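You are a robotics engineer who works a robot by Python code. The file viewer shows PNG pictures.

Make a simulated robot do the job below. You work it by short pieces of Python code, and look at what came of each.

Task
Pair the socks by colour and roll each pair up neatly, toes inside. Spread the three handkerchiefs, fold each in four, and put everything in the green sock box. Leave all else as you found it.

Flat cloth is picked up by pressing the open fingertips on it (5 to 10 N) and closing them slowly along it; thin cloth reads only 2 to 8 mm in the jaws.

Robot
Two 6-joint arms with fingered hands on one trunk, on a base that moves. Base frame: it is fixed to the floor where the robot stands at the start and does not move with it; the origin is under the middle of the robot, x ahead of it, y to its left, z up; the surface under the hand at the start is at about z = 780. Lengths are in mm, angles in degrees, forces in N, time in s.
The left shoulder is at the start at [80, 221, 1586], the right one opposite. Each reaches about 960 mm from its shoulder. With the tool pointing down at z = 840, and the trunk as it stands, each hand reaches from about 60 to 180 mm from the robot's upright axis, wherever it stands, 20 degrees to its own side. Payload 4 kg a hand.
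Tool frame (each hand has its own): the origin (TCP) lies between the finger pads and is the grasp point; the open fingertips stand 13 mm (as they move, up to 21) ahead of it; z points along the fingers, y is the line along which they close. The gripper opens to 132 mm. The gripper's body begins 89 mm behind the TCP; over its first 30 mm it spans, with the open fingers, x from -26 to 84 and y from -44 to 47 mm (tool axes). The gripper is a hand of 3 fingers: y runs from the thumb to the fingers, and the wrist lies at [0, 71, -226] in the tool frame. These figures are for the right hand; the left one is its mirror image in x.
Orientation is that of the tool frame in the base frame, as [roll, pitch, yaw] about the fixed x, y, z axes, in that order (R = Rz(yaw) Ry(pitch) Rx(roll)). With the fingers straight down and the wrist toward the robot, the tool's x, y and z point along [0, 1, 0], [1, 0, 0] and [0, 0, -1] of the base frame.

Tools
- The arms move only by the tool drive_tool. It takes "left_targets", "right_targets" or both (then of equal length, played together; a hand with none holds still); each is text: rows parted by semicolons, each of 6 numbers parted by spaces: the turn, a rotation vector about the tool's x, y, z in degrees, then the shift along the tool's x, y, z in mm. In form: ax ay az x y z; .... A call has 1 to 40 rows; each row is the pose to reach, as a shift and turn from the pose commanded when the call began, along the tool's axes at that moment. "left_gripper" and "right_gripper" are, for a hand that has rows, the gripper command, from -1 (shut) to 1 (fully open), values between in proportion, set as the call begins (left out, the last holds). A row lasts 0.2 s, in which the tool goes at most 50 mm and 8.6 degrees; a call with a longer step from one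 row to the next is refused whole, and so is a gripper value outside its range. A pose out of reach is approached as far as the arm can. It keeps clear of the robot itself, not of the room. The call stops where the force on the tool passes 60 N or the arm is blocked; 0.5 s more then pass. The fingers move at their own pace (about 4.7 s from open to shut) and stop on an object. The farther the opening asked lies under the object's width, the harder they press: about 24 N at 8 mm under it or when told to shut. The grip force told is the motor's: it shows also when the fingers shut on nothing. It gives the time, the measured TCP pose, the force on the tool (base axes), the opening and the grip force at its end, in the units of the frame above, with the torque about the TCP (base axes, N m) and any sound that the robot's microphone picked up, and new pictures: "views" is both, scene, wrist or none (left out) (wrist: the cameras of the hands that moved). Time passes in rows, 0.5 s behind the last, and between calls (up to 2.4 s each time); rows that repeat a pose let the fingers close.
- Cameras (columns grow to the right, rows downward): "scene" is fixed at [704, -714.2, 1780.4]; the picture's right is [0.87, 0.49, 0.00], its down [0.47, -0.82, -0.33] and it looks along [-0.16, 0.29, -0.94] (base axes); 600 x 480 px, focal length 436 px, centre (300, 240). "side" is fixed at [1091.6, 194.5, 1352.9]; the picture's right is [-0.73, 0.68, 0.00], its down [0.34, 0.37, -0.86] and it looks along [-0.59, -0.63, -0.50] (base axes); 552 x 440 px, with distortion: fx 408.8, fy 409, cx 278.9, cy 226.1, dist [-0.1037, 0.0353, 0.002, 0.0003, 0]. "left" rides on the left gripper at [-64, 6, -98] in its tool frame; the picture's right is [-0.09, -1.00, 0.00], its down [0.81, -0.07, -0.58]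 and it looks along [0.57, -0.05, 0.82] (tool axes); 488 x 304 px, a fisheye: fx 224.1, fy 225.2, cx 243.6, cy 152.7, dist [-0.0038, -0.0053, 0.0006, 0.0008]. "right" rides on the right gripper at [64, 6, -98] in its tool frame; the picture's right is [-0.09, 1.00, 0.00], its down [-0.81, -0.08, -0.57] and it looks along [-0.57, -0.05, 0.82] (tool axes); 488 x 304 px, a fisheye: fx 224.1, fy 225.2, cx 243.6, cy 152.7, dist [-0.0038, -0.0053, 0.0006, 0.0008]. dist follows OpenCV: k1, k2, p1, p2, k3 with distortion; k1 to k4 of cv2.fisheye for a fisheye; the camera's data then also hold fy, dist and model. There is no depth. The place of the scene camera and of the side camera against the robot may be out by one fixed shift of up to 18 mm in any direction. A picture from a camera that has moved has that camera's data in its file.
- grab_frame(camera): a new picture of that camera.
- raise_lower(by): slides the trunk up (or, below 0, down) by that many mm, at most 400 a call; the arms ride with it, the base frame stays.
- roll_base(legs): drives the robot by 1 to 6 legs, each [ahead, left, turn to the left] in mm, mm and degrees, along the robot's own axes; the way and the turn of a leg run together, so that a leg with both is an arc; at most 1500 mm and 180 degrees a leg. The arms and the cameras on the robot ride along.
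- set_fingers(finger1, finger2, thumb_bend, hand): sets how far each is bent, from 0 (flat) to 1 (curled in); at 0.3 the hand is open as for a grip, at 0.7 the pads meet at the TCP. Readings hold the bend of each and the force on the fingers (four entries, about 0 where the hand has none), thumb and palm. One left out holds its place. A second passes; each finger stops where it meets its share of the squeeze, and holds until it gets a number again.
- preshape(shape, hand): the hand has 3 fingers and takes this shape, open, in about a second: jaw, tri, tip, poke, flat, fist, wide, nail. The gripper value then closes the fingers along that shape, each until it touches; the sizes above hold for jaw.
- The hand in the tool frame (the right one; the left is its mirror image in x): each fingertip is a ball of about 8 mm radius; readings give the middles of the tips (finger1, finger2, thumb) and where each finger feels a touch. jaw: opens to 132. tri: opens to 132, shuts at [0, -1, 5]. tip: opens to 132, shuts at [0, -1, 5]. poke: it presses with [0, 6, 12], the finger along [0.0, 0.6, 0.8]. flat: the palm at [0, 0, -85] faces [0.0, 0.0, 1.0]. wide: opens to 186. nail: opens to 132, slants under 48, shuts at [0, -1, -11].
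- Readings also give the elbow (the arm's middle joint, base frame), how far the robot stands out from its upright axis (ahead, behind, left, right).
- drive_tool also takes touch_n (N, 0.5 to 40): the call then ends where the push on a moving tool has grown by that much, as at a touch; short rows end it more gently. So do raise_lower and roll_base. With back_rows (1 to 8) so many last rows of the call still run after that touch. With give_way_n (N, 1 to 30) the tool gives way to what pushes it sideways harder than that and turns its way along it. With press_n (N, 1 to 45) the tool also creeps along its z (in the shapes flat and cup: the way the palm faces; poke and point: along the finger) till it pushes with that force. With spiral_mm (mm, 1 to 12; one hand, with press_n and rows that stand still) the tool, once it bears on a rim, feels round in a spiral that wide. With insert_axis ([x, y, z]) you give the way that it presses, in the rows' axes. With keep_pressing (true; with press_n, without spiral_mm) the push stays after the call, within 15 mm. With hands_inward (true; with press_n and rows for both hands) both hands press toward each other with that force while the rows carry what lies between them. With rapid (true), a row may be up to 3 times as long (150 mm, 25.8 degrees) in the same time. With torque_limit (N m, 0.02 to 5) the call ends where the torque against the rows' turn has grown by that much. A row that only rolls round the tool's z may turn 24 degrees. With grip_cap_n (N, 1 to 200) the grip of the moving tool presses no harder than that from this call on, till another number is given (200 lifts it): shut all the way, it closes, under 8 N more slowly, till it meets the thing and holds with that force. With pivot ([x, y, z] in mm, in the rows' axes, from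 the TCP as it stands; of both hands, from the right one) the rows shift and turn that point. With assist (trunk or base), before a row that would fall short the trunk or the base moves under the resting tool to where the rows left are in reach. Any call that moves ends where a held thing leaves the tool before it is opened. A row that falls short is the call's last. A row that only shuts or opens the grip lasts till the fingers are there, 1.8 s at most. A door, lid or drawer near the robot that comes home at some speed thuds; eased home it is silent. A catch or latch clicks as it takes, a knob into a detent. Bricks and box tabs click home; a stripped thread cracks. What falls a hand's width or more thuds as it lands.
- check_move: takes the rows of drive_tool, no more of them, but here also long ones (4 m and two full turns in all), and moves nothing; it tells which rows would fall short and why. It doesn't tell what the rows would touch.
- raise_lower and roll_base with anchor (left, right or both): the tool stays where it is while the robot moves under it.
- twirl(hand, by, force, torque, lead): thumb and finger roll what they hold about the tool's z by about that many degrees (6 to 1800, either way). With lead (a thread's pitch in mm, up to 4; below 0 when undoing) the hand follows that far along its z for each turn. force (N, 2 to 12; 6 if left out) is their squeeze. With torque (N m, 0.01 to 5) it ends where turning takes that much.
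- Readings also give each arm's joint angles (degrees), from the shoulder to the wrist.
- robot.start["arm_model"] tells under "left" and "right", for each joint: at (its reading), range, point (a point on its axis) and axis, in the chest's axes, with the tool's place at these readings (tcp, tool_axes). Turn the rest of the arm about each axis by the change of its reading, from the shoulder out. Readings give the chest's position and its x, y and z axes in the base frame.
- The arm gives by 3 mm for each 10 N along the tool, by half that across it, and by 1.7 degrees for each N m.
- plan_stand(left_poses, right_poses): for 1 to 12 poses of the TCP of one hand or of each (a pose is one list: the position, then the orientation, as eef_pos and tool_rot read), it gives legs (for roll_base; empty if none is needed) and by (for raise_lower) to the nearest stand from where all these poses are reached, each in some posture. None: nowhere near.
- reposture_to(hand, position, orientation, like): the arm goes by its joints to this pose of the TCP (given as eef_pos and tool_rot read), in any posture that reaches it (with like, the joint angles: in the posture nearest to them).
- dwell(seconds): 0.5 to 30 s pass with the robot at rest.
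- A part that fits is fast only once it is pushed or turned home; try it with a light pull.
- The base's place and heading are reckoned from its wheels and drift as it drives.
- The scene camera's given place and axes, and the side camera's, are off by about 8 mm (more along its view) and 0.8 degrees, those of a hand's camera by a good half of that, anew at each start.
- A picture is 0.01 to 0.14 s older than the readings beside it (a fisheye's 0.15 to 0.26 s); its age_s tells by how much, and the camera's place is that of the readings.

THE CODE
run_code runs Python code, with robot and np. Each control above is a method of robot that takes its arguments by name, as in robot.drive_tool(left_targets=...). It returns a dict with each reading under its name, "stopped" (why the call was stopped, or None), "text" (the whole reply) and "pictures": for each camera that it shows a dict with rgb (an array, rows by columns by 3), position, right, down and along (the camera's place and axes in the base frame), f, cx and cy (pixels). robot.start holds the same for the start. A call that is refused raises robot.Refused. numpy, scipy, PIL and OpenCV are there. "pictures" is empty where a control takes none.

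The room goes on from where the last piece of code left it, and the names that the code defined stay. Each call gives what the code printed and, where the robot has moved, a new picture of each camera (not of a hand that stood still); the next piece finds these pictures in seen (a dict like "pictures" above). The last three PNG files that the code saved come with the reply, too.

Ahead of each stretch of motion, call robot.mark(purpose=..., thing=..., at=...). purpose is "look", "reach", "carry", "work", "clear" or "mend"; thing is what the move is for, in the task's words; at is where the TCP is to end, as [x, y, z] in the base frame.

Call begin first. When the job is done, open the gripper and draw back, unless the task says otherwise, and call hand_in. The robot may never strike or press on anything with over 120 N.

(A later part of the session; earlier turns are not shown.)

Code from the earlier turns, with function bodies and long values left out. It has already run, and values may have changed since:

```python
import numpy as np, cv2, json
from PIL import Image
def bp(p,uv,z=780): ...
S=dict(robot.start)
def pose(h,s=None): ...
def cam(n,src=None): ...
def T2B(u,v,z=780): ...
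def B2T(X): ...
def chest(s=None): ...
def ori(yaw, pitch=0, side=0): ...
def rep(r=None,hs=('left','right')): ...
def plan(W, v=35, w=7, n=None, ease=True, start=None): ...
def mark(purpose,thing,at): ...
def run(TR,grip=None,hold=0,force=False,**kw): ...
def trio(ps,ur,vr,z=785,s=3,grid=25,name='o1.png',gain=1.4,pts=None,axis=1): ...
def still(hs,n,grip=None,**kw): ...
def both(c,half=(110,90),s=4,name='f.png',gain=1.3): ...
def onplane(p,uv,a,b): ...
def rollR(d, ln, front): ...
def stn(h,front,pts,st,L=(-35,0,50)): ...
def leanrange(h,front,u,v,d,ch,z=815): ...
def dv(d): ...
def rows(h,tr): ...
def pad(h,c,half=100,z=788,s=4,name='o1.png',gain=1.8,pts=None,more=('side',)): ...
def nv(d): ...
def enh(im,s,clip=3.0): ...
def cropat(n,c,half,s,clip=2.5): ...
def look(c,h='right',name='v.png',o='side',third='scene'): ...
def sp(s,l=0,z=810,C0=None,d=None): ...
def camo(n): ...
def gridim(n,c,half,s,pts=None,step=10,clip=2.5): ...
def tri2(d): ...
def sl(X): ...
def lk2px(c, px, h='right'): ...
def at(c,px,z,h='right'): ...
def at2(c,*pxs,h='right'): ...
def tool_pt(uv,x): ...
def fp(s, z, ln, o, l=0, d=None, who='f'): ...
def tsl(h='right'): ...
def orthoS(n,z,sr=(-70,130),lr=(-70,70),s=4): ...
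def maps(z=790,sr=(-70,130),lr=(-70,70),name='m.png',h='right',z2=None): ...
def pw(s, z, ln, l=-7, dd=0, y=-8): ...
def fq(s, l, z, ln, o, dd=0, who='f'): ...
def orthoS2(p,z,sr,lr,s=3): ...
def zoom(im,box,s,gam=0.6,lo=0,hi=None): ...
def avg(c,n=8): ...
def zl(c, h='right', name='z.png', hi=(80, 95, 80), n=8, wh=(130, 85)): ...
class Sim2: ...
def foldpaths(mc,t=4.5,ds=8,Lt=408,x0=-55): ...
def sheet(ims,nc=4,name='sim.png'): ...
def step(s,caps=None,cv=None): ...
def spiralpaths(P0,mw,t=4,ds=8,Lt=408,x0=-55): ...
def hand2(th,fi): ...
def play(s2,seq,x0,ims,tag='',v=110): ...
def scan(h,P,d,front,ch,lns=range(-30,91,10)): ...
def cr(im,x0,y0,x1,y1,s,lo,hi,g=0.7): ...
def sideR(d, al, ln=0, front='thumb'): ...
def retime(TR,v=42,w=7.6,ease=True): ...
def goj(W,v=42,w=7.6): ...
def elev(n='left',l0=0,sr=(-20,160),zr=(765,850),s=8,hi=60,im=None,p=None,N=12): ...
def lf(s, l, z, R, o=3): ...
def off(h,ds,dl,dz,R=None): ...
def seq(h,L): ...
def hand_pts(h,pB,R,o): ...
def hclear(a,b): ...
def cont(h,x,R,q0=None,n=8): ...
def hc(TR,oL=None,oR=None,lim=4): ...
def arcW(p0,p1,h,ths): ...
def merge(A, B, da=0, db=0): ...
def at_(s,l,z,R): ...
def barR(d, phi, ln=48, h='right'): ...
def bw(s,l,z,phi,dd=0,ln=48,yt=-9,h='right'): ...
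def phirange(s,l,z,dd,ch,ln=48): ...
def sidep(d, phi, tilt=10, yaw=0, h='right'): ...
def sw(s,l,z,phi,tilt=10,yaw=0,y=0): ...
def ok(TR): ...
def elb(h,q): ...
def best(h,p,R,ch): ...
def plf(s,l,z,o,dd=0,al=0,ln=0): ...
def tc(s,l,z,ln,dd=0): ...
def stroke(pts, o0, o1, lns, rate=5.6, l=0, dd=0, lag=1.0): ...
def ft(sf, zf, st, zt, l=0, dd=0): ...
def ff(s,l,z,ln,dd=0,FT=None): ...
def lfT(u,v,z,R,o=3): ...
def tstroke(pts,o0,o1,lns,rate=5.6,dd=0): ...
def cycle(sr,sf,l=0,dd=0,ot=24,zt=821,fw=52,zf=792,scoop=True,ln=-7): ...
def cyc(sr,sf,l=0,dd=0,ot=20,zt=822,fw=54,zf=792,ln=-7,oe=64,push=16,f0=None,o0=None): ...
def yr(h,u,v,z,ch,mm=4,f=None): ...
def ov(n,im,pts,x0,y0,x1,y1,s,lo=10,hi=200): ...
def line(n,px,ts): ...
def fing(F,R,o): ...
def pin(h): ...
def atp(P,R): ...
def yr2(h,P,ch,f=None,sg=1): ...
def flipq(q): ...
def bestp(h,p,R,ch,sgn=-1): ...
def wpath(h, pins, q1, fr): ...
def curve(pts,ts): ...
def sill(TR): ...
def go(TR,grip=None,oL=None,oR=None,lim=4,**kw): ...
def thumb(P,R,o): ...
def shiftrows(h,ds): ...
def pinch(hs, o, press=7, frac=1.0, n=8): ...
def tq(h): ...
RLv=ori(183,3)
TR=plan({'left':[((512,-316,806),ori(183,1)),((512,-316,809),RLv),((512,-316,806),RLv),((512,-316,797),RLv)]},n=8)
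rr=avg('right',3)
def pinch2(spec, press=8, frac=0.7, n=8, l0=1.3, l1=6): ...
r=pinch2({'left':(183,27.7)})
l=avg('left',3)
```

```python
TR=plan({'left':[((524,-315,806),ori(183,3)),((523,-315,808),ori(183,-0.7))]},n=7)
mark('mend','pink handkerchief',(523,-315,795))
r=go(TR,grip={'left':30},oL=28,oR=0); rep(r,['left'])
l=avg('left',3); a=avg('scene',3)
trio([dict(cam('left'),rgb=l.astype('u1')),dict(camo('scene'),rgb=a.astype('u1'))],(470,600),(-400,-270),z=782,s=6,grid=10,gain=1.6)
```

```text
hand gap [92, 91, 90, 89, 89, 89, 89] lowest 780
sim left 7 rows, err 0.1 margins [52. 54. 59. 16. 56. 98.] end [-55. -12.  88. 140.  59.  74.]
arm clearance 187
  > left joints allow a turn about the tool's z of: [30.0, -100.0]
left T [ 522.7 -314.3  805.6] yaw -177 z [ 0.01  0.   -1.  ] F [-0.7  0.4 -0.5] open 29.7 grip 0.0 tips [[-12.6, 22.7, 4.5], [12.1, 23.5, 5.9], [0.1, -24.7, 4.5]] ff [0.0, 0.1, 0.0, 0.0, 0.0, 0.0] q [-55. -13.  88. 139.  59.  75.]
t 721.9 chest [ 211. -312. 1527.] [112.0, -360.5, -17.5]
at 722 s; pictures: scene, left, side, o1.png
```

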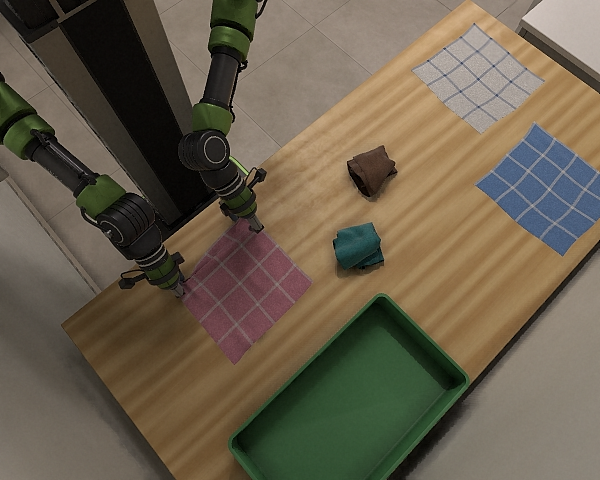

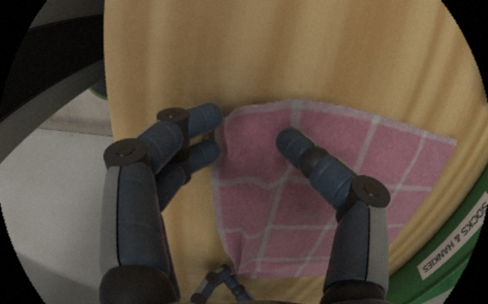

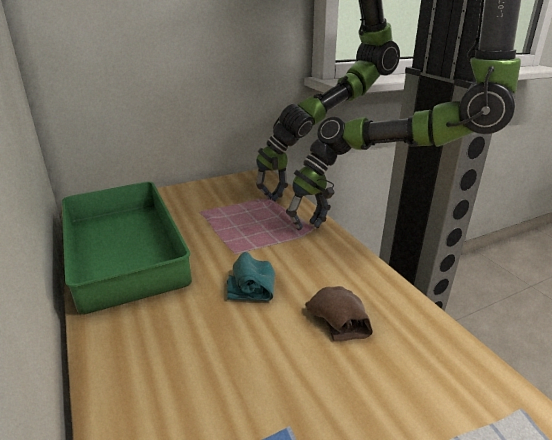

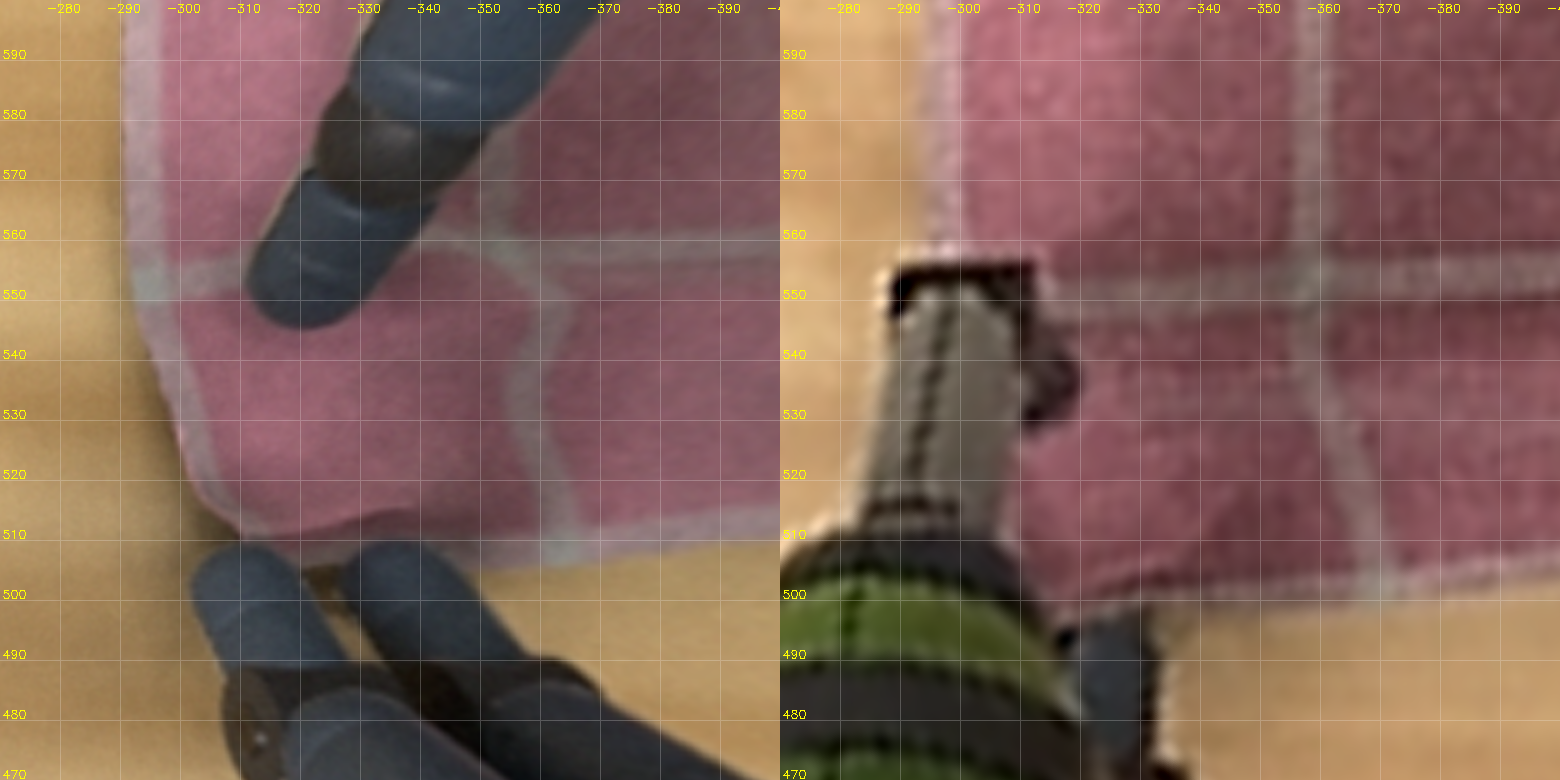

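```python
TR=plan({'left':[((520,-317,796),ori(183,-0.7))]},n=3)
r=go(TR,oL=28,oR=0)
r=pinch2({'left':(183,29.7)},frac=0.4,l0=-0.7,l1=3); rep(r,['left']); print(tq('left'))
l=avg('left',3)
Image.fromarray(cr(l,170,60,330,220,6,10,150)).save('b.png')
```

```text
hand gap [88, 87, 86] lowest 780
sim left 3 rows, err 0.0 margins [52. 54. 60. 25. 57. 95.] end [-55. -12.  86. 139.  58.  77.]
arm clearance 185
sim left 3 rows, err 0.0 margins [52. 54. 61. 25. 57. 95.] end [-55. -12.  86. 139.  58.  77.]
arm clearance 185
{'left': ((array([0.012, 0.049, 0.059]), array([ 0.3,  3.4, 11.1])), [2.9, 4.2, 0.0, 0.0, 0.0, 0.0])}
sim left 8 rows, err 0.0 margins [52. 55. 62. 23. 58. 96.] end [-53. -11.  85. 141.  57.  74.]
arm clearance 185
  > left joints allow a turn about the tool's z of: [30.0, -100.0]
left T [ 527.6 -317.5  794.6] yaw -177 z [-0.01 -0.   -1.  ] F [-1.8  0.6  7.8] open 0.0 grip 24.1 tips [[-12.9, 2.5, 5.4], [12.1, 5.0, 6.0], [-0.5, -6.8, 3.4]] ff [0.1, 4.3, 0.0, 0.0, 0.0, 0.1] q [-54. -11.  85. 140.  57.  74.]
t 726.0 chest [ 210. -312. 1527.] [112.0, -360.5, -17.5]
(array([0.164, 0.165, 0.041]), array([-1.5,  1.1,  7.8]))
at 726 s; pictures: scene, left, side, b.png
```

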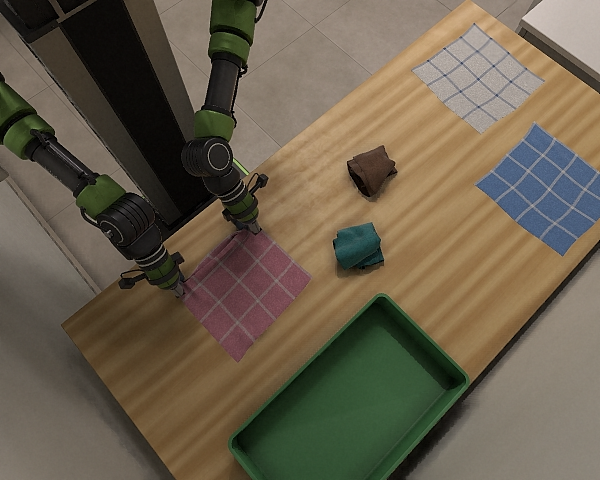

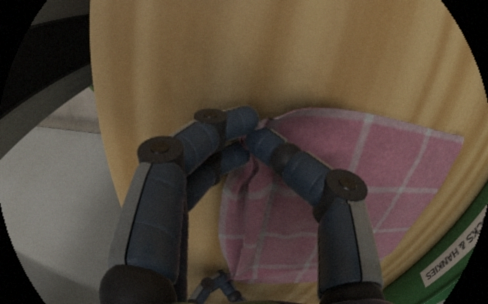

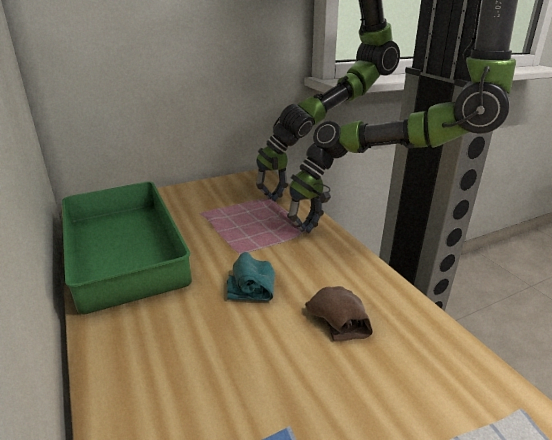

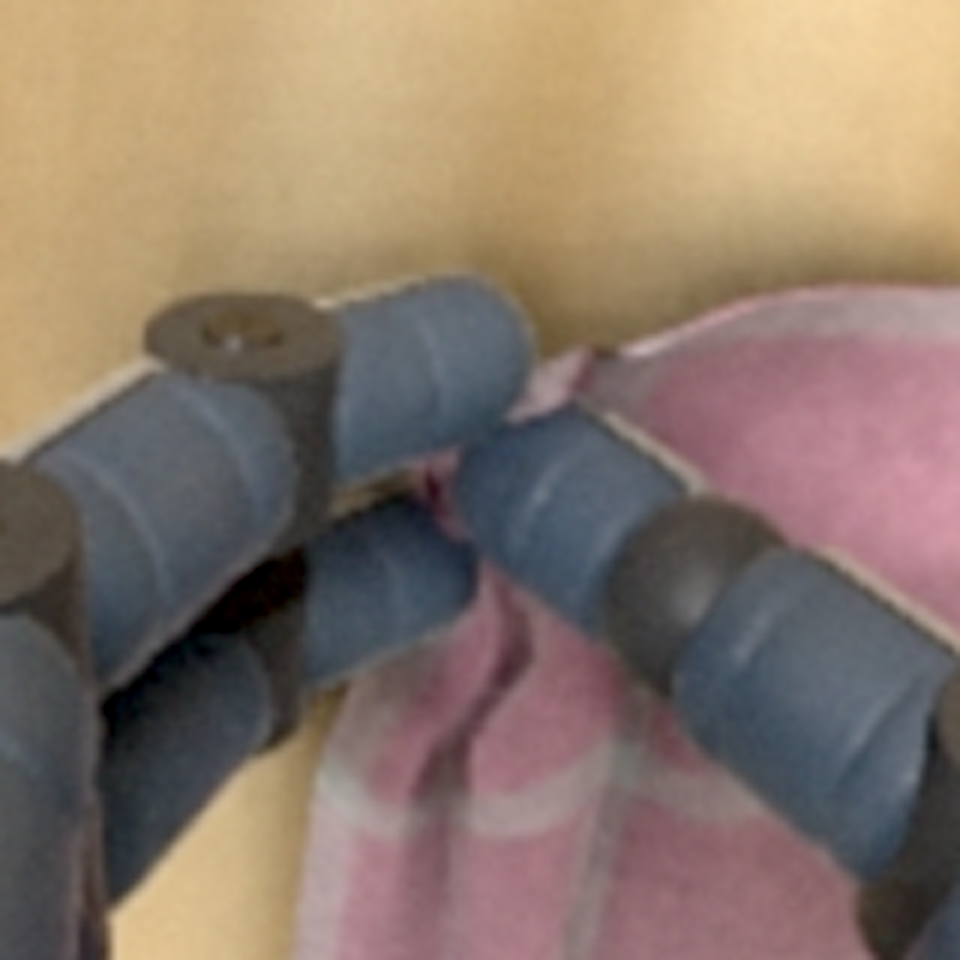

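```python
W={'left':[((532,-317,815),ori(183,2)),((565,-317,858),ori(185,8)),((612,-317,868),ori(187,14))],
   'right':[((531,-521,818),ori(168,2)),((568,-522,868),ori(166,8)),((630,-523,882),ori(164,14))]}
TR=plan(W,v=16,w=5)
mark('work','pink handkerchief',(700,-525,805))
r=go(TR,oL=0,oR=0); rep(r,['left','right'])
a=avg('scene',3); b=avg('side',3); rr=avg('right',3); l=avg('left',3)
Image.fromarray(np.hstack([cr(l,130,30,430,280,2.8,10,150),cr(rr,60,30,360,280,2.8,5,130)])).save('b.png')
Image.fromarray(np.hstack([cr(a,160,220,330,380,5,10,200),cr(b,185,140,335,273,6,10,200)[:798].tolist()+[[[0,0,0]]*900]*2]).astype('u1')).save('a.png')
```

```text
sill gap 23
hand gap [86, 87, 88, 89, 90, 91, 93, 95, 97, 99, 101, 102] lowest 786
sim left 12 rows, err 0.3 margins [ 54.  55.  53.   3.  45. 100.] end [-36.   1.  87. 161.  70.  47.]
sim right 12 rows, err 0.3 margins [ 98.  39.  41. 142.  49.  12.] end [  -3.   -8.   99.   -9.  -66. -160.]
arm clearance 187
  > left joints allow a turn about the tool's z of: [0.0, -80.0]
  > right joints allow a turn about the tool's z of: [90.0, -10.0]
left T [ 611.1 -316.2  865.4] yaw -173 z [-0.24 -0.03 -0.97] F [ 0.3  1.2 -0.5] open 0.0 grip 23.9 tips [[-12.9, 2.5, 5.4], [12.1, 5.0, 6.0], [-0.5, -6.8, 3.4]] ff [0.1, 0.1, 0.0, 0.1, 0.0, 0.0] q [-36.   0.  88. 161.  70.  48.]
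right T [ 630.9 -523.2  879.9] yaw 164 z [-0.23  0.07 -0.97] F [-0.3 -0.2 -0.1] open 0.0 grip 24.7 tips [[11.9, 5.4, 5.9], [-12.5, 3.5, 6.1], [0.1, -3.7, 3.5]] ff [0.1, 0.0, 0.0, 0.1, 0.0, 0.0] q [  -3.   -8.   99.   -9.  -66. -160.]
t 729.8 chest [ 213. -312. 1527.] [112.0, -360.5, -17.5]
at 730 s; pictures: scene, right, left, side, b.png, a.png
```

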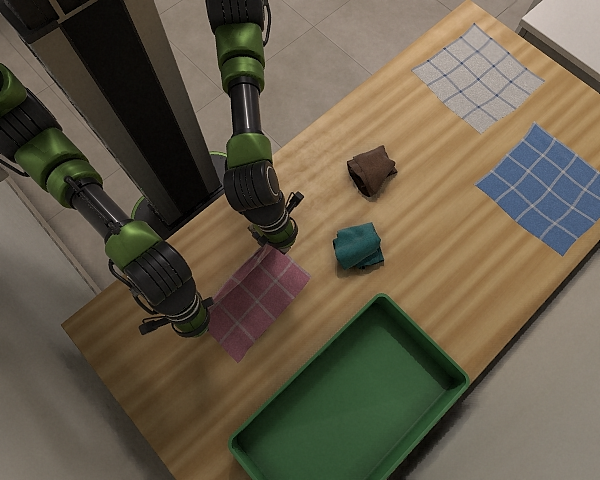

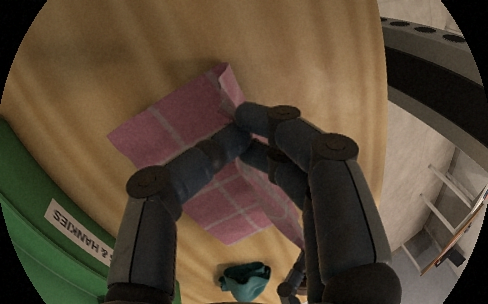

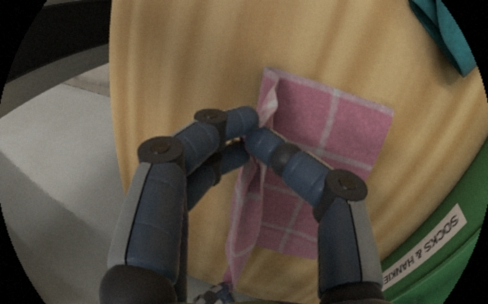

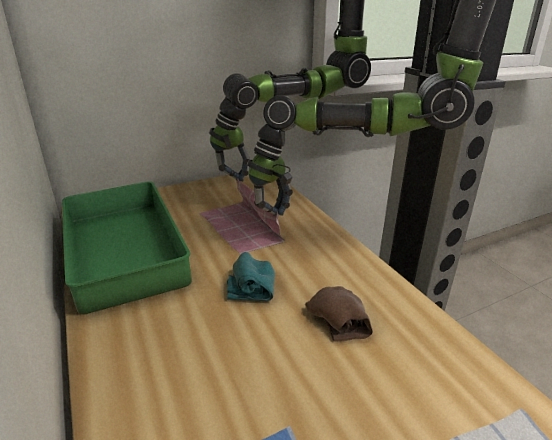

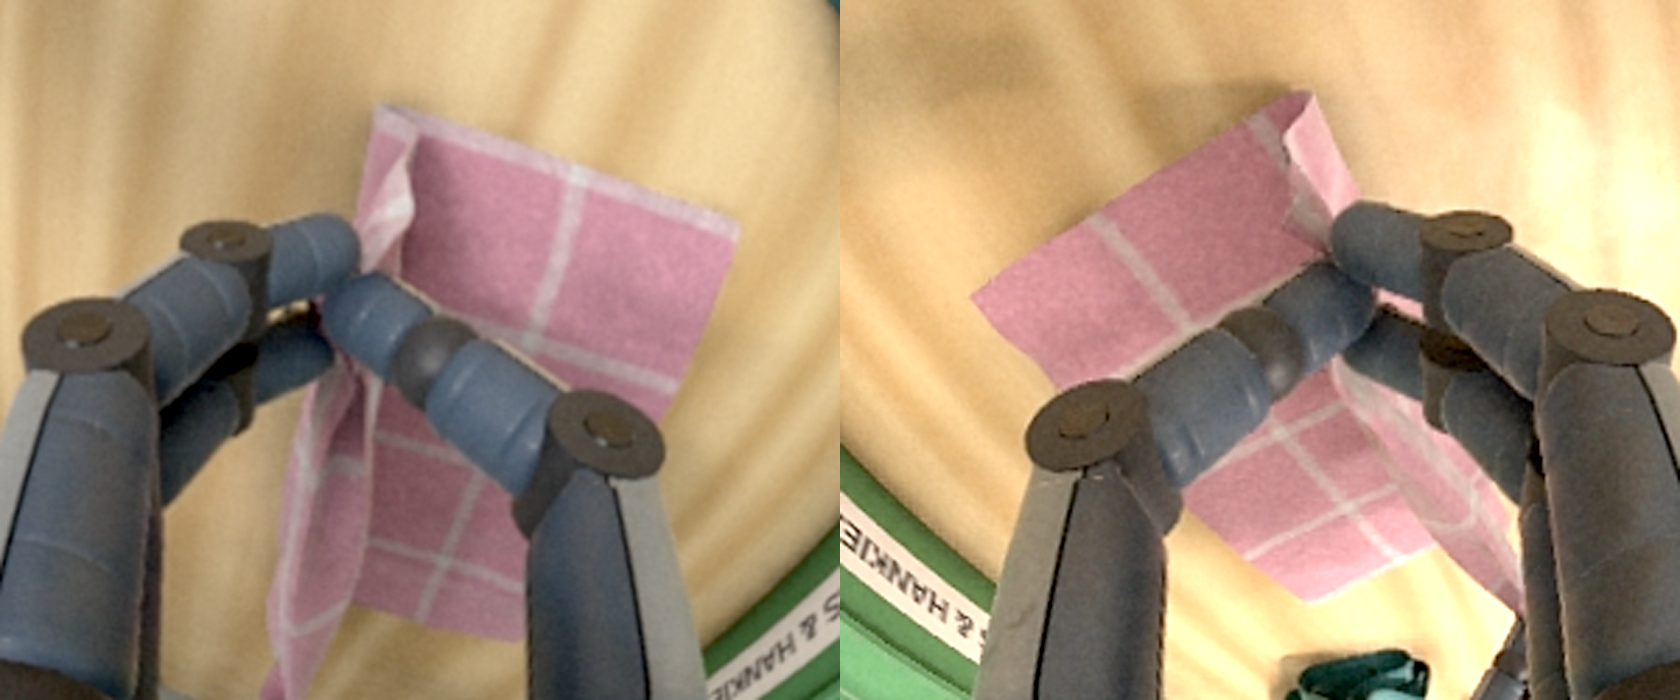

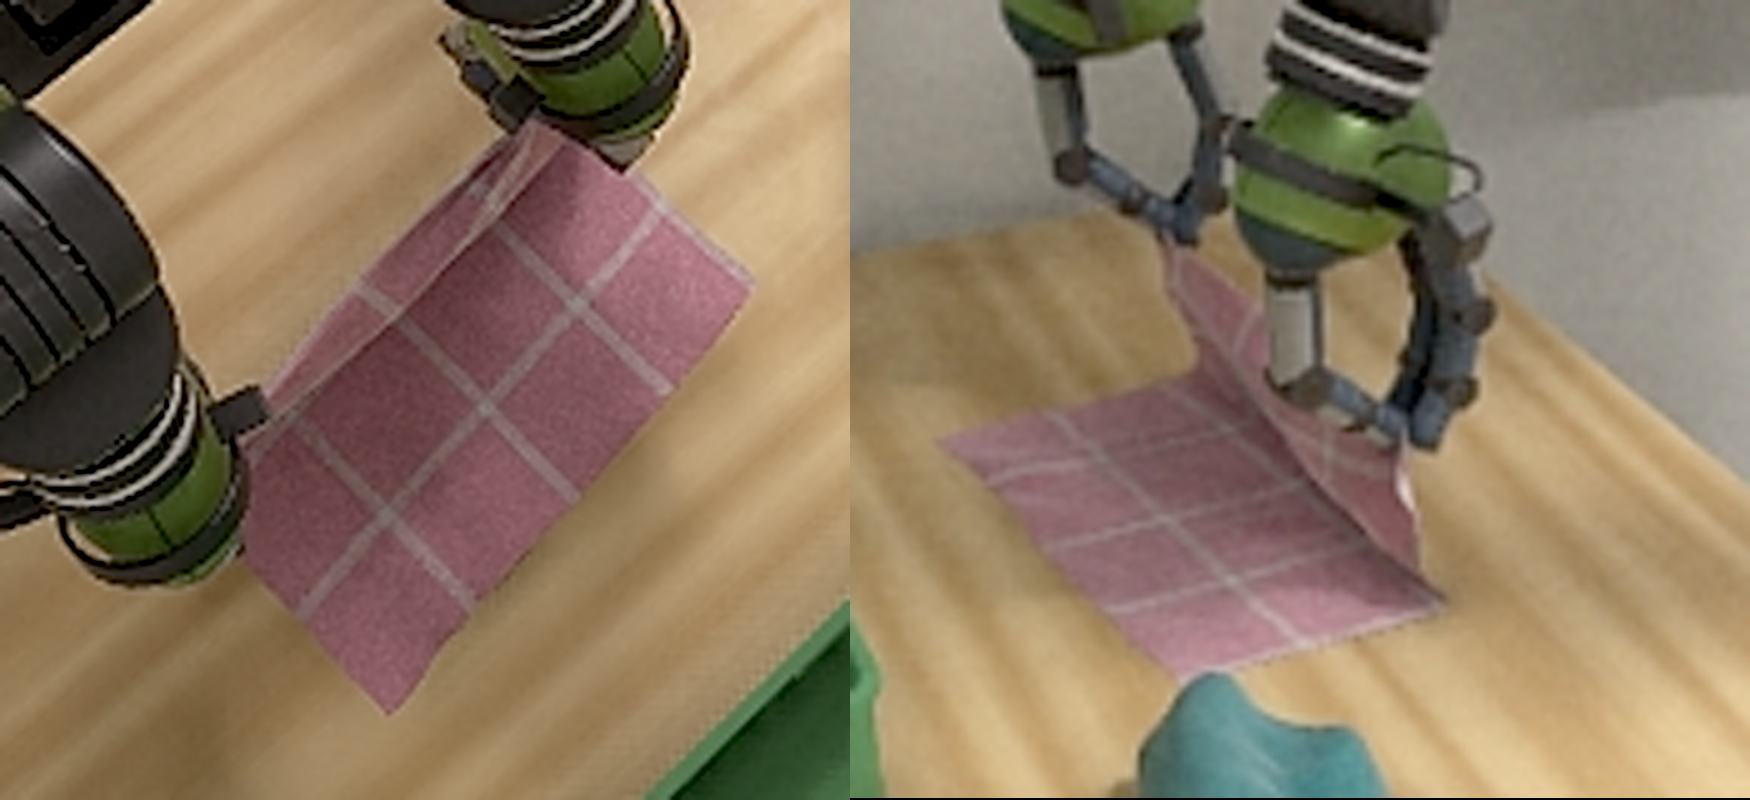

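```python
fl=B2T(bp(cam('left'),np.array([130+740/2.8,30+228/2.8]),782)); fr_=B2T(bp(cam('right'),np.array([60+132/2.8,30+297/2.8]),782)); print(fl.round(1),fr_.round(1))
print(B2T(bp(camo('scene'),np.array([160+755/5-.5,220+283/5-.5]),782)).round(1),B2T(bp(camo('scene'),np.array([160+390/5-.5,220+715/5-.5]),782)).round(1))
ch=chest()
for yw in(195,205):
    for ln in(10,20,30): print(yw,ln,round(bestp('left',T2B(690,-320,803),ori(yw,ln),ch,1)[0]),round(bestp('left',T2B(700,-320,850),ori(yw,ln),ch,1)[0]),round(best('right',T2B(722,-530,803),ori(355-yw,ln),ch)[0]))
```

```text
[ 721.4 -288.1  782. ] [ 747.6 -538.   782. ]
[ 718.1 -291.1  782. ] [ 749.7 -536.7  782. ]
195 10 11 8 21
195 20 0 -1 15
195 30 -8 -9 12
205 10 13 11 34
205 20 2 1 27
205 30 -7 -8 21
at 730 s; pictures: none, as the robot has not moved
```

```python
W={'left':[atp((648,-315,846),ori(192,13)),atp((672,-314,817),ori(195,13)),atp((678,-314,798),ori(196,13))],
   'right':[atp((682,-520,860),ori(162,16)),atp((713,-519,822),ori(161,19)),atp((721,-518,798),ori(160,20))]}
TR=plan(W,v=14,w=5)
r=go(TR,oL=0,oR=0); rep(r,['left','right'])
a=avg('scene',3); b=avg('side',3); rr=avg('right',3); l=avg('left',3)
Image.fromarray(np.hstack([cr(l,100,30,400,280,2.8,10,150),cr(rr,90,30,390,280,2.8,5,130)])).save('b.png')
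Image.fromarray(np.hstack([cr(a,160,220,330,380,5,10,200),cr(b,170,150,320,283,6,10,200)[:798].tolist()+[[[0,0,0]]*900]*2]).astype('u1')).save('a.png')
```

```text
sill gap 60
hand gap [103, 103, 104, 105, 106, 107, 109, 111, 113, 114, 115, 115] lowest 785
sim left 12 rows, err 0.2 margins [ 71.  67.  60.   3.  46. 115.] end [-31.  12.  62. 157.  57.  57.]
sim right 12 rows, err 0.3 margins [104.  59.  50. 155.  49.  12.] end [  -2.   14.   59.   -9.  -55. -155.]
arm clearance 203
  > left joints allow a turn about the tool's z of: [10.0, -70.0]
  > right joints allow a turn about the tool's z of: [70.0, -10.0]
left T [ 679.1 -313.7  802.2] yaw -164 z [-0.21 -0.06 -0.97] F [0.5 0.4 0.1] open 0.0 grip 24.1 tips [[-12.9, 2.5, 5.4], [12.1, 5.0, 6.0], [-0.5, -6.8, 3.4]] ff [0.0, 0.1, 0.1, 0.1, 0.0, 0.0] q [-31.  11.  63. 156.  58.  58.]
right T [ 721.7 -518.8  802.5] yaw 160 z [-0.32  0.11 -0.94] F [-0.2  0.3  0.5] open 0.0 grip 24.2 tips [[11.9, 5.4, 5.9], [-12.5, 3.5, 6.1], [0.1, -3.7, 3.5]] ff [0.0, 0.0, 0.0, 0.1, 0.0, 0.0] q [  -2.   13.   61.   -9.  -56. -155.]
t 733.4 chest [ 214. -312. 1527.] [112.0, -360.5, -17.5]
at 733 s; pictures: scene, right, left, side, b.png, a.png
```

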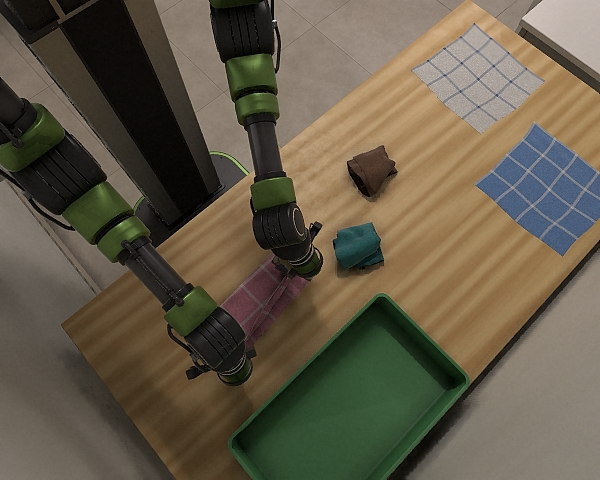

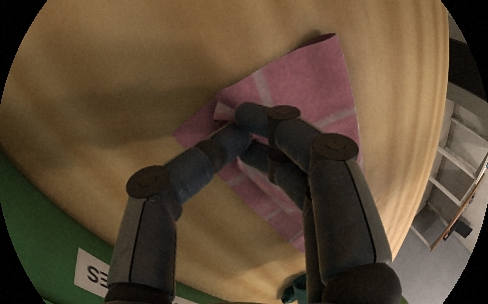

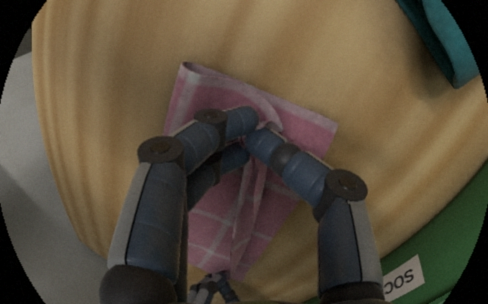

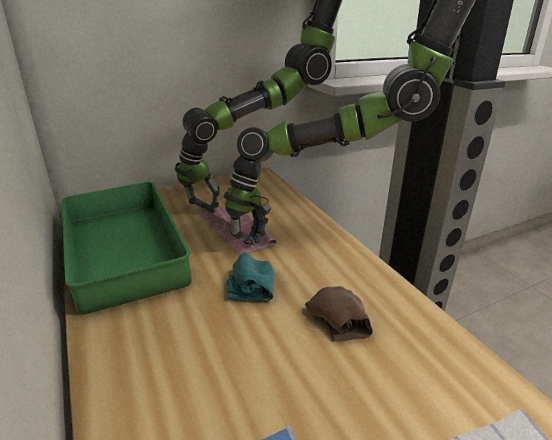

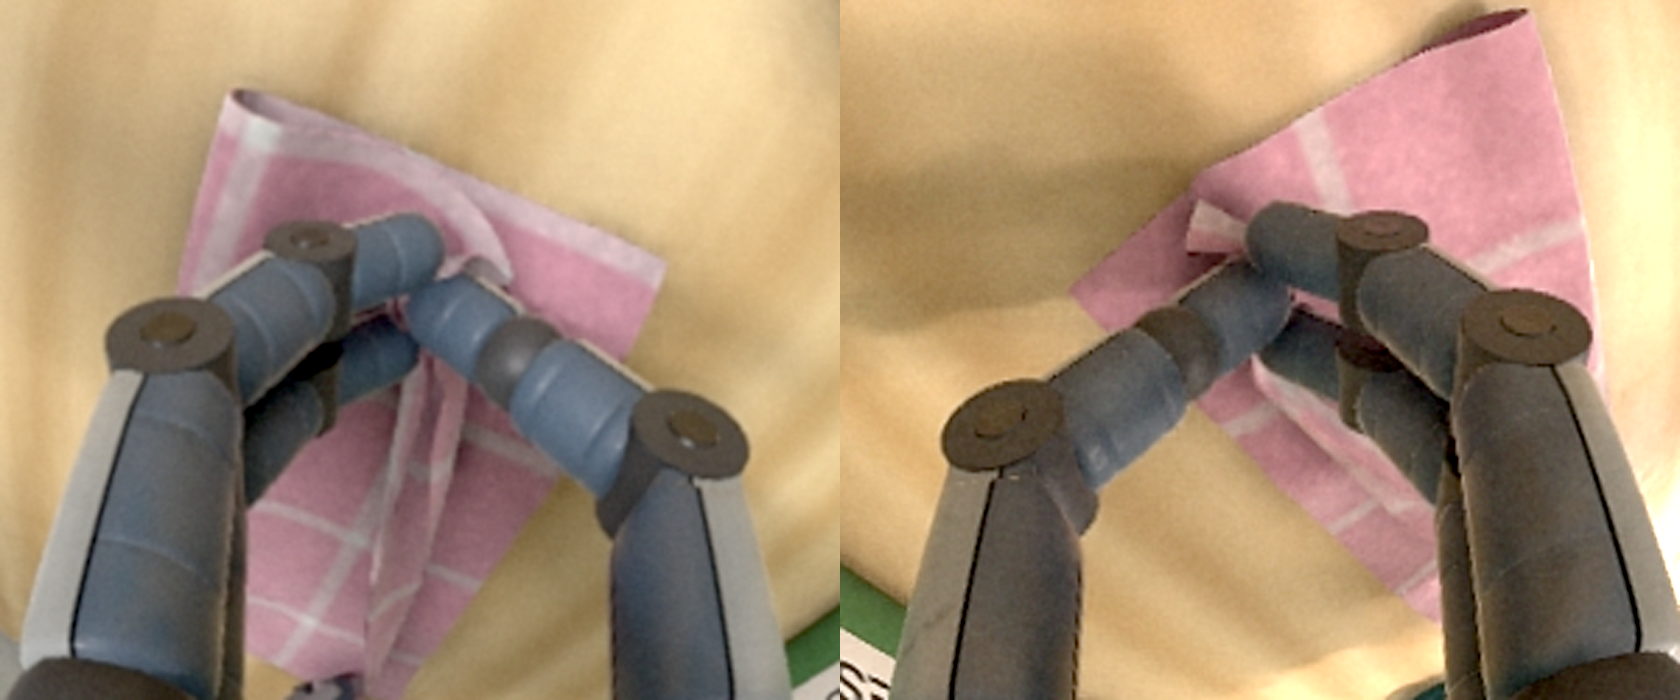

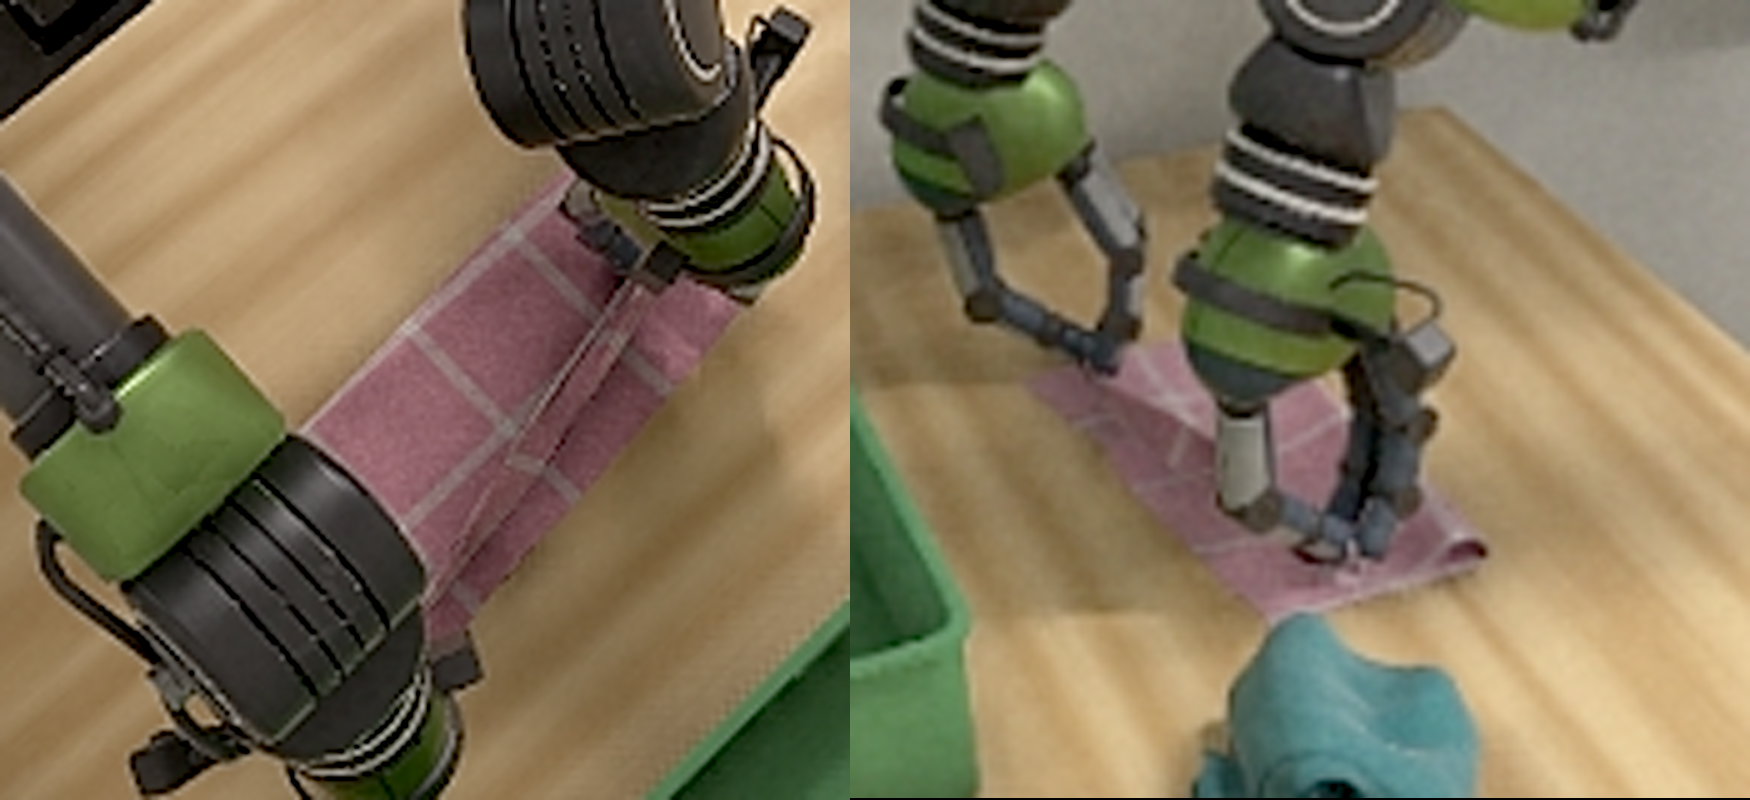

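```python
def P_(n,x,y,x0,y0,s,z): return B2T(bp(camo(n),np.array([x0+x/s-.5,y0+y/s-.5]),z)).round(1)
print('L apex',P_('left',226,96,100,30,2.8,789),'stripe',P_('left',262,128,100,30,2.8,792),'far',P_('left',668,262,100,30,2.8,782))
print('R apex',P_('right',1532-840,12,90,30,2.8,789),'stripe1',P_('right',1310-840,120,90,30,2.8,788),'far',P_('right',1070-840,292,90,30,2.8,782))
trio([dict(cam('left'),rgb=l.astype('u1')),dict(cam('right'),rgb=rr.astype('u1'))],(570,780),(-570,-270),z=786,s=2.8,grid=25,gain=1.6)
```

```text
L apex [ 628.4 -290.6  789. ] stripe [ 638.8 -292.8  792. ] far [ 722.4 -285.3  782. ]
R apex [ 638.7 -545.4  789. ] stripe1 [ 695.7 -546.1  788. ] far [ 752.8 -539.3  782. ]
at 733 s; pictures: o1.png
```

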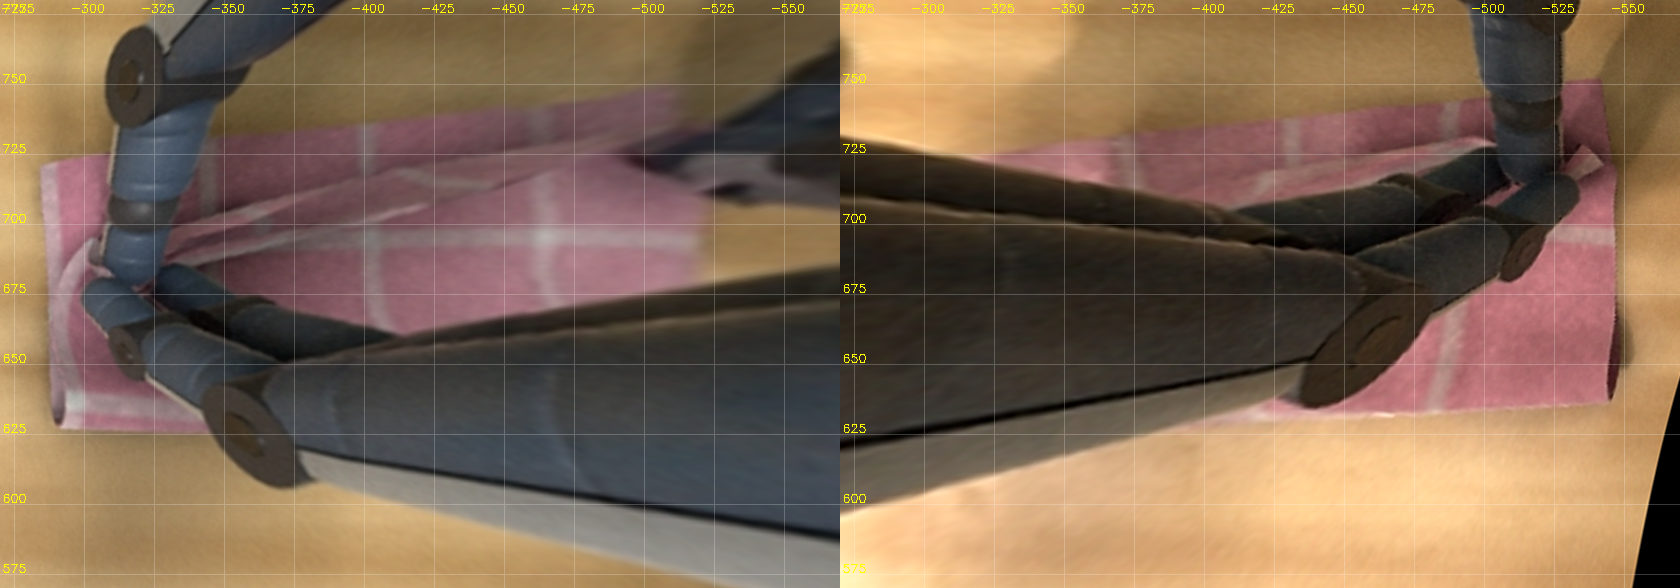

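```python
W={'left':[atp((662,-316,825),ori(194,11)),atp((624,-319,843),ori(192,8)),atp((640,-318,826),ori(193,10)),atp((648,-317,799),ori(194,12))],
   'right':[atp((712,-518,820),ori(160,19)),atp((688,-519,836),ori(160,18)),atp((706,-519,820),ori(160,19)),atp((714,-519,799),ori(160,20))]}
TR=plan(W,v=14,w=5)
mark('mend','pink handkerchief',(648,-317,803))
r=go(TR,oL=0,oR=0); rep(r,['left','right'])
a=avg('scene',3); b=avg('side',3); rr=avg('right',3); l=avg('left',3)
Image.fromarray(np.hstack([cr(l,100,30,400,280,2.8,10,150),cr(rr,90,30,390,280,2.8,5,130)])).save('b.png')
trio([dict(cam('left'),rgb=l.astype('u1')),dict(cam('right'),rgb=rr.astype('u1'))],(570,780),(-570,-270),z=786,s=2.8,grid=25,gain=1.6)
```

```text
sill gap 99
hand gap [115, 114, 114, 114, 114, 115, 115, 116, 118, 120, 121, 122] lowest 786
sim left 12 rows, err 0.3 margins [ 69.  66.  62.   8.  50. 114.] end [-34.   7.  69. 156.  59.  58.]
sim right 12 rows, err 0.3 margins [105.  71.  60. 155.  52.  16.] end [  -2.   12.   62.   -9.  -56. -155.]
arm clearance 198
  > left joints allow a turn about the tool's z of: [10.0, -90.0]
  > right joints allow a turn about the tool's z of: [80.0, -10.0]
left T [ 649.2 -317.8  803.2] yaw -166 z [-0.21 -0.05 -0.98] F [ 1.  -2.1 -0.2] open 0.0 grip 24.1 tips [[-12.9, 2.5, 5.4], [12.1, 5.0, 6.0], [-0.5, -6.8, 3.4]] ff [0.0, 0.0, 0.0, 0.0, 0.0, 0.1] q [-34.   7.  69. 156.  59.  58.]
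right T [ 714.9 -518.9  803.3] yaw 160 z [-0.32  0.12 -0.94] F [-1.9  2.8 -0.1] open 0.0 grip 23.8 tips [[11.9, 5.4, 5.9], [-12.5, 3.5, 6.1], [0.1, -3.7, 3.5]] ff [0.0, 0.0, 0.0, 0.0, 0.0, 0.1] q [  -2.   12.   63.   -8.  -56. -155.]
t 736.3 chest [ 214. -312. 1527.] [112.0, -360.5, -17.5]
at 736 s; pictures: scene, right, left, side, b.png, o1.png
```

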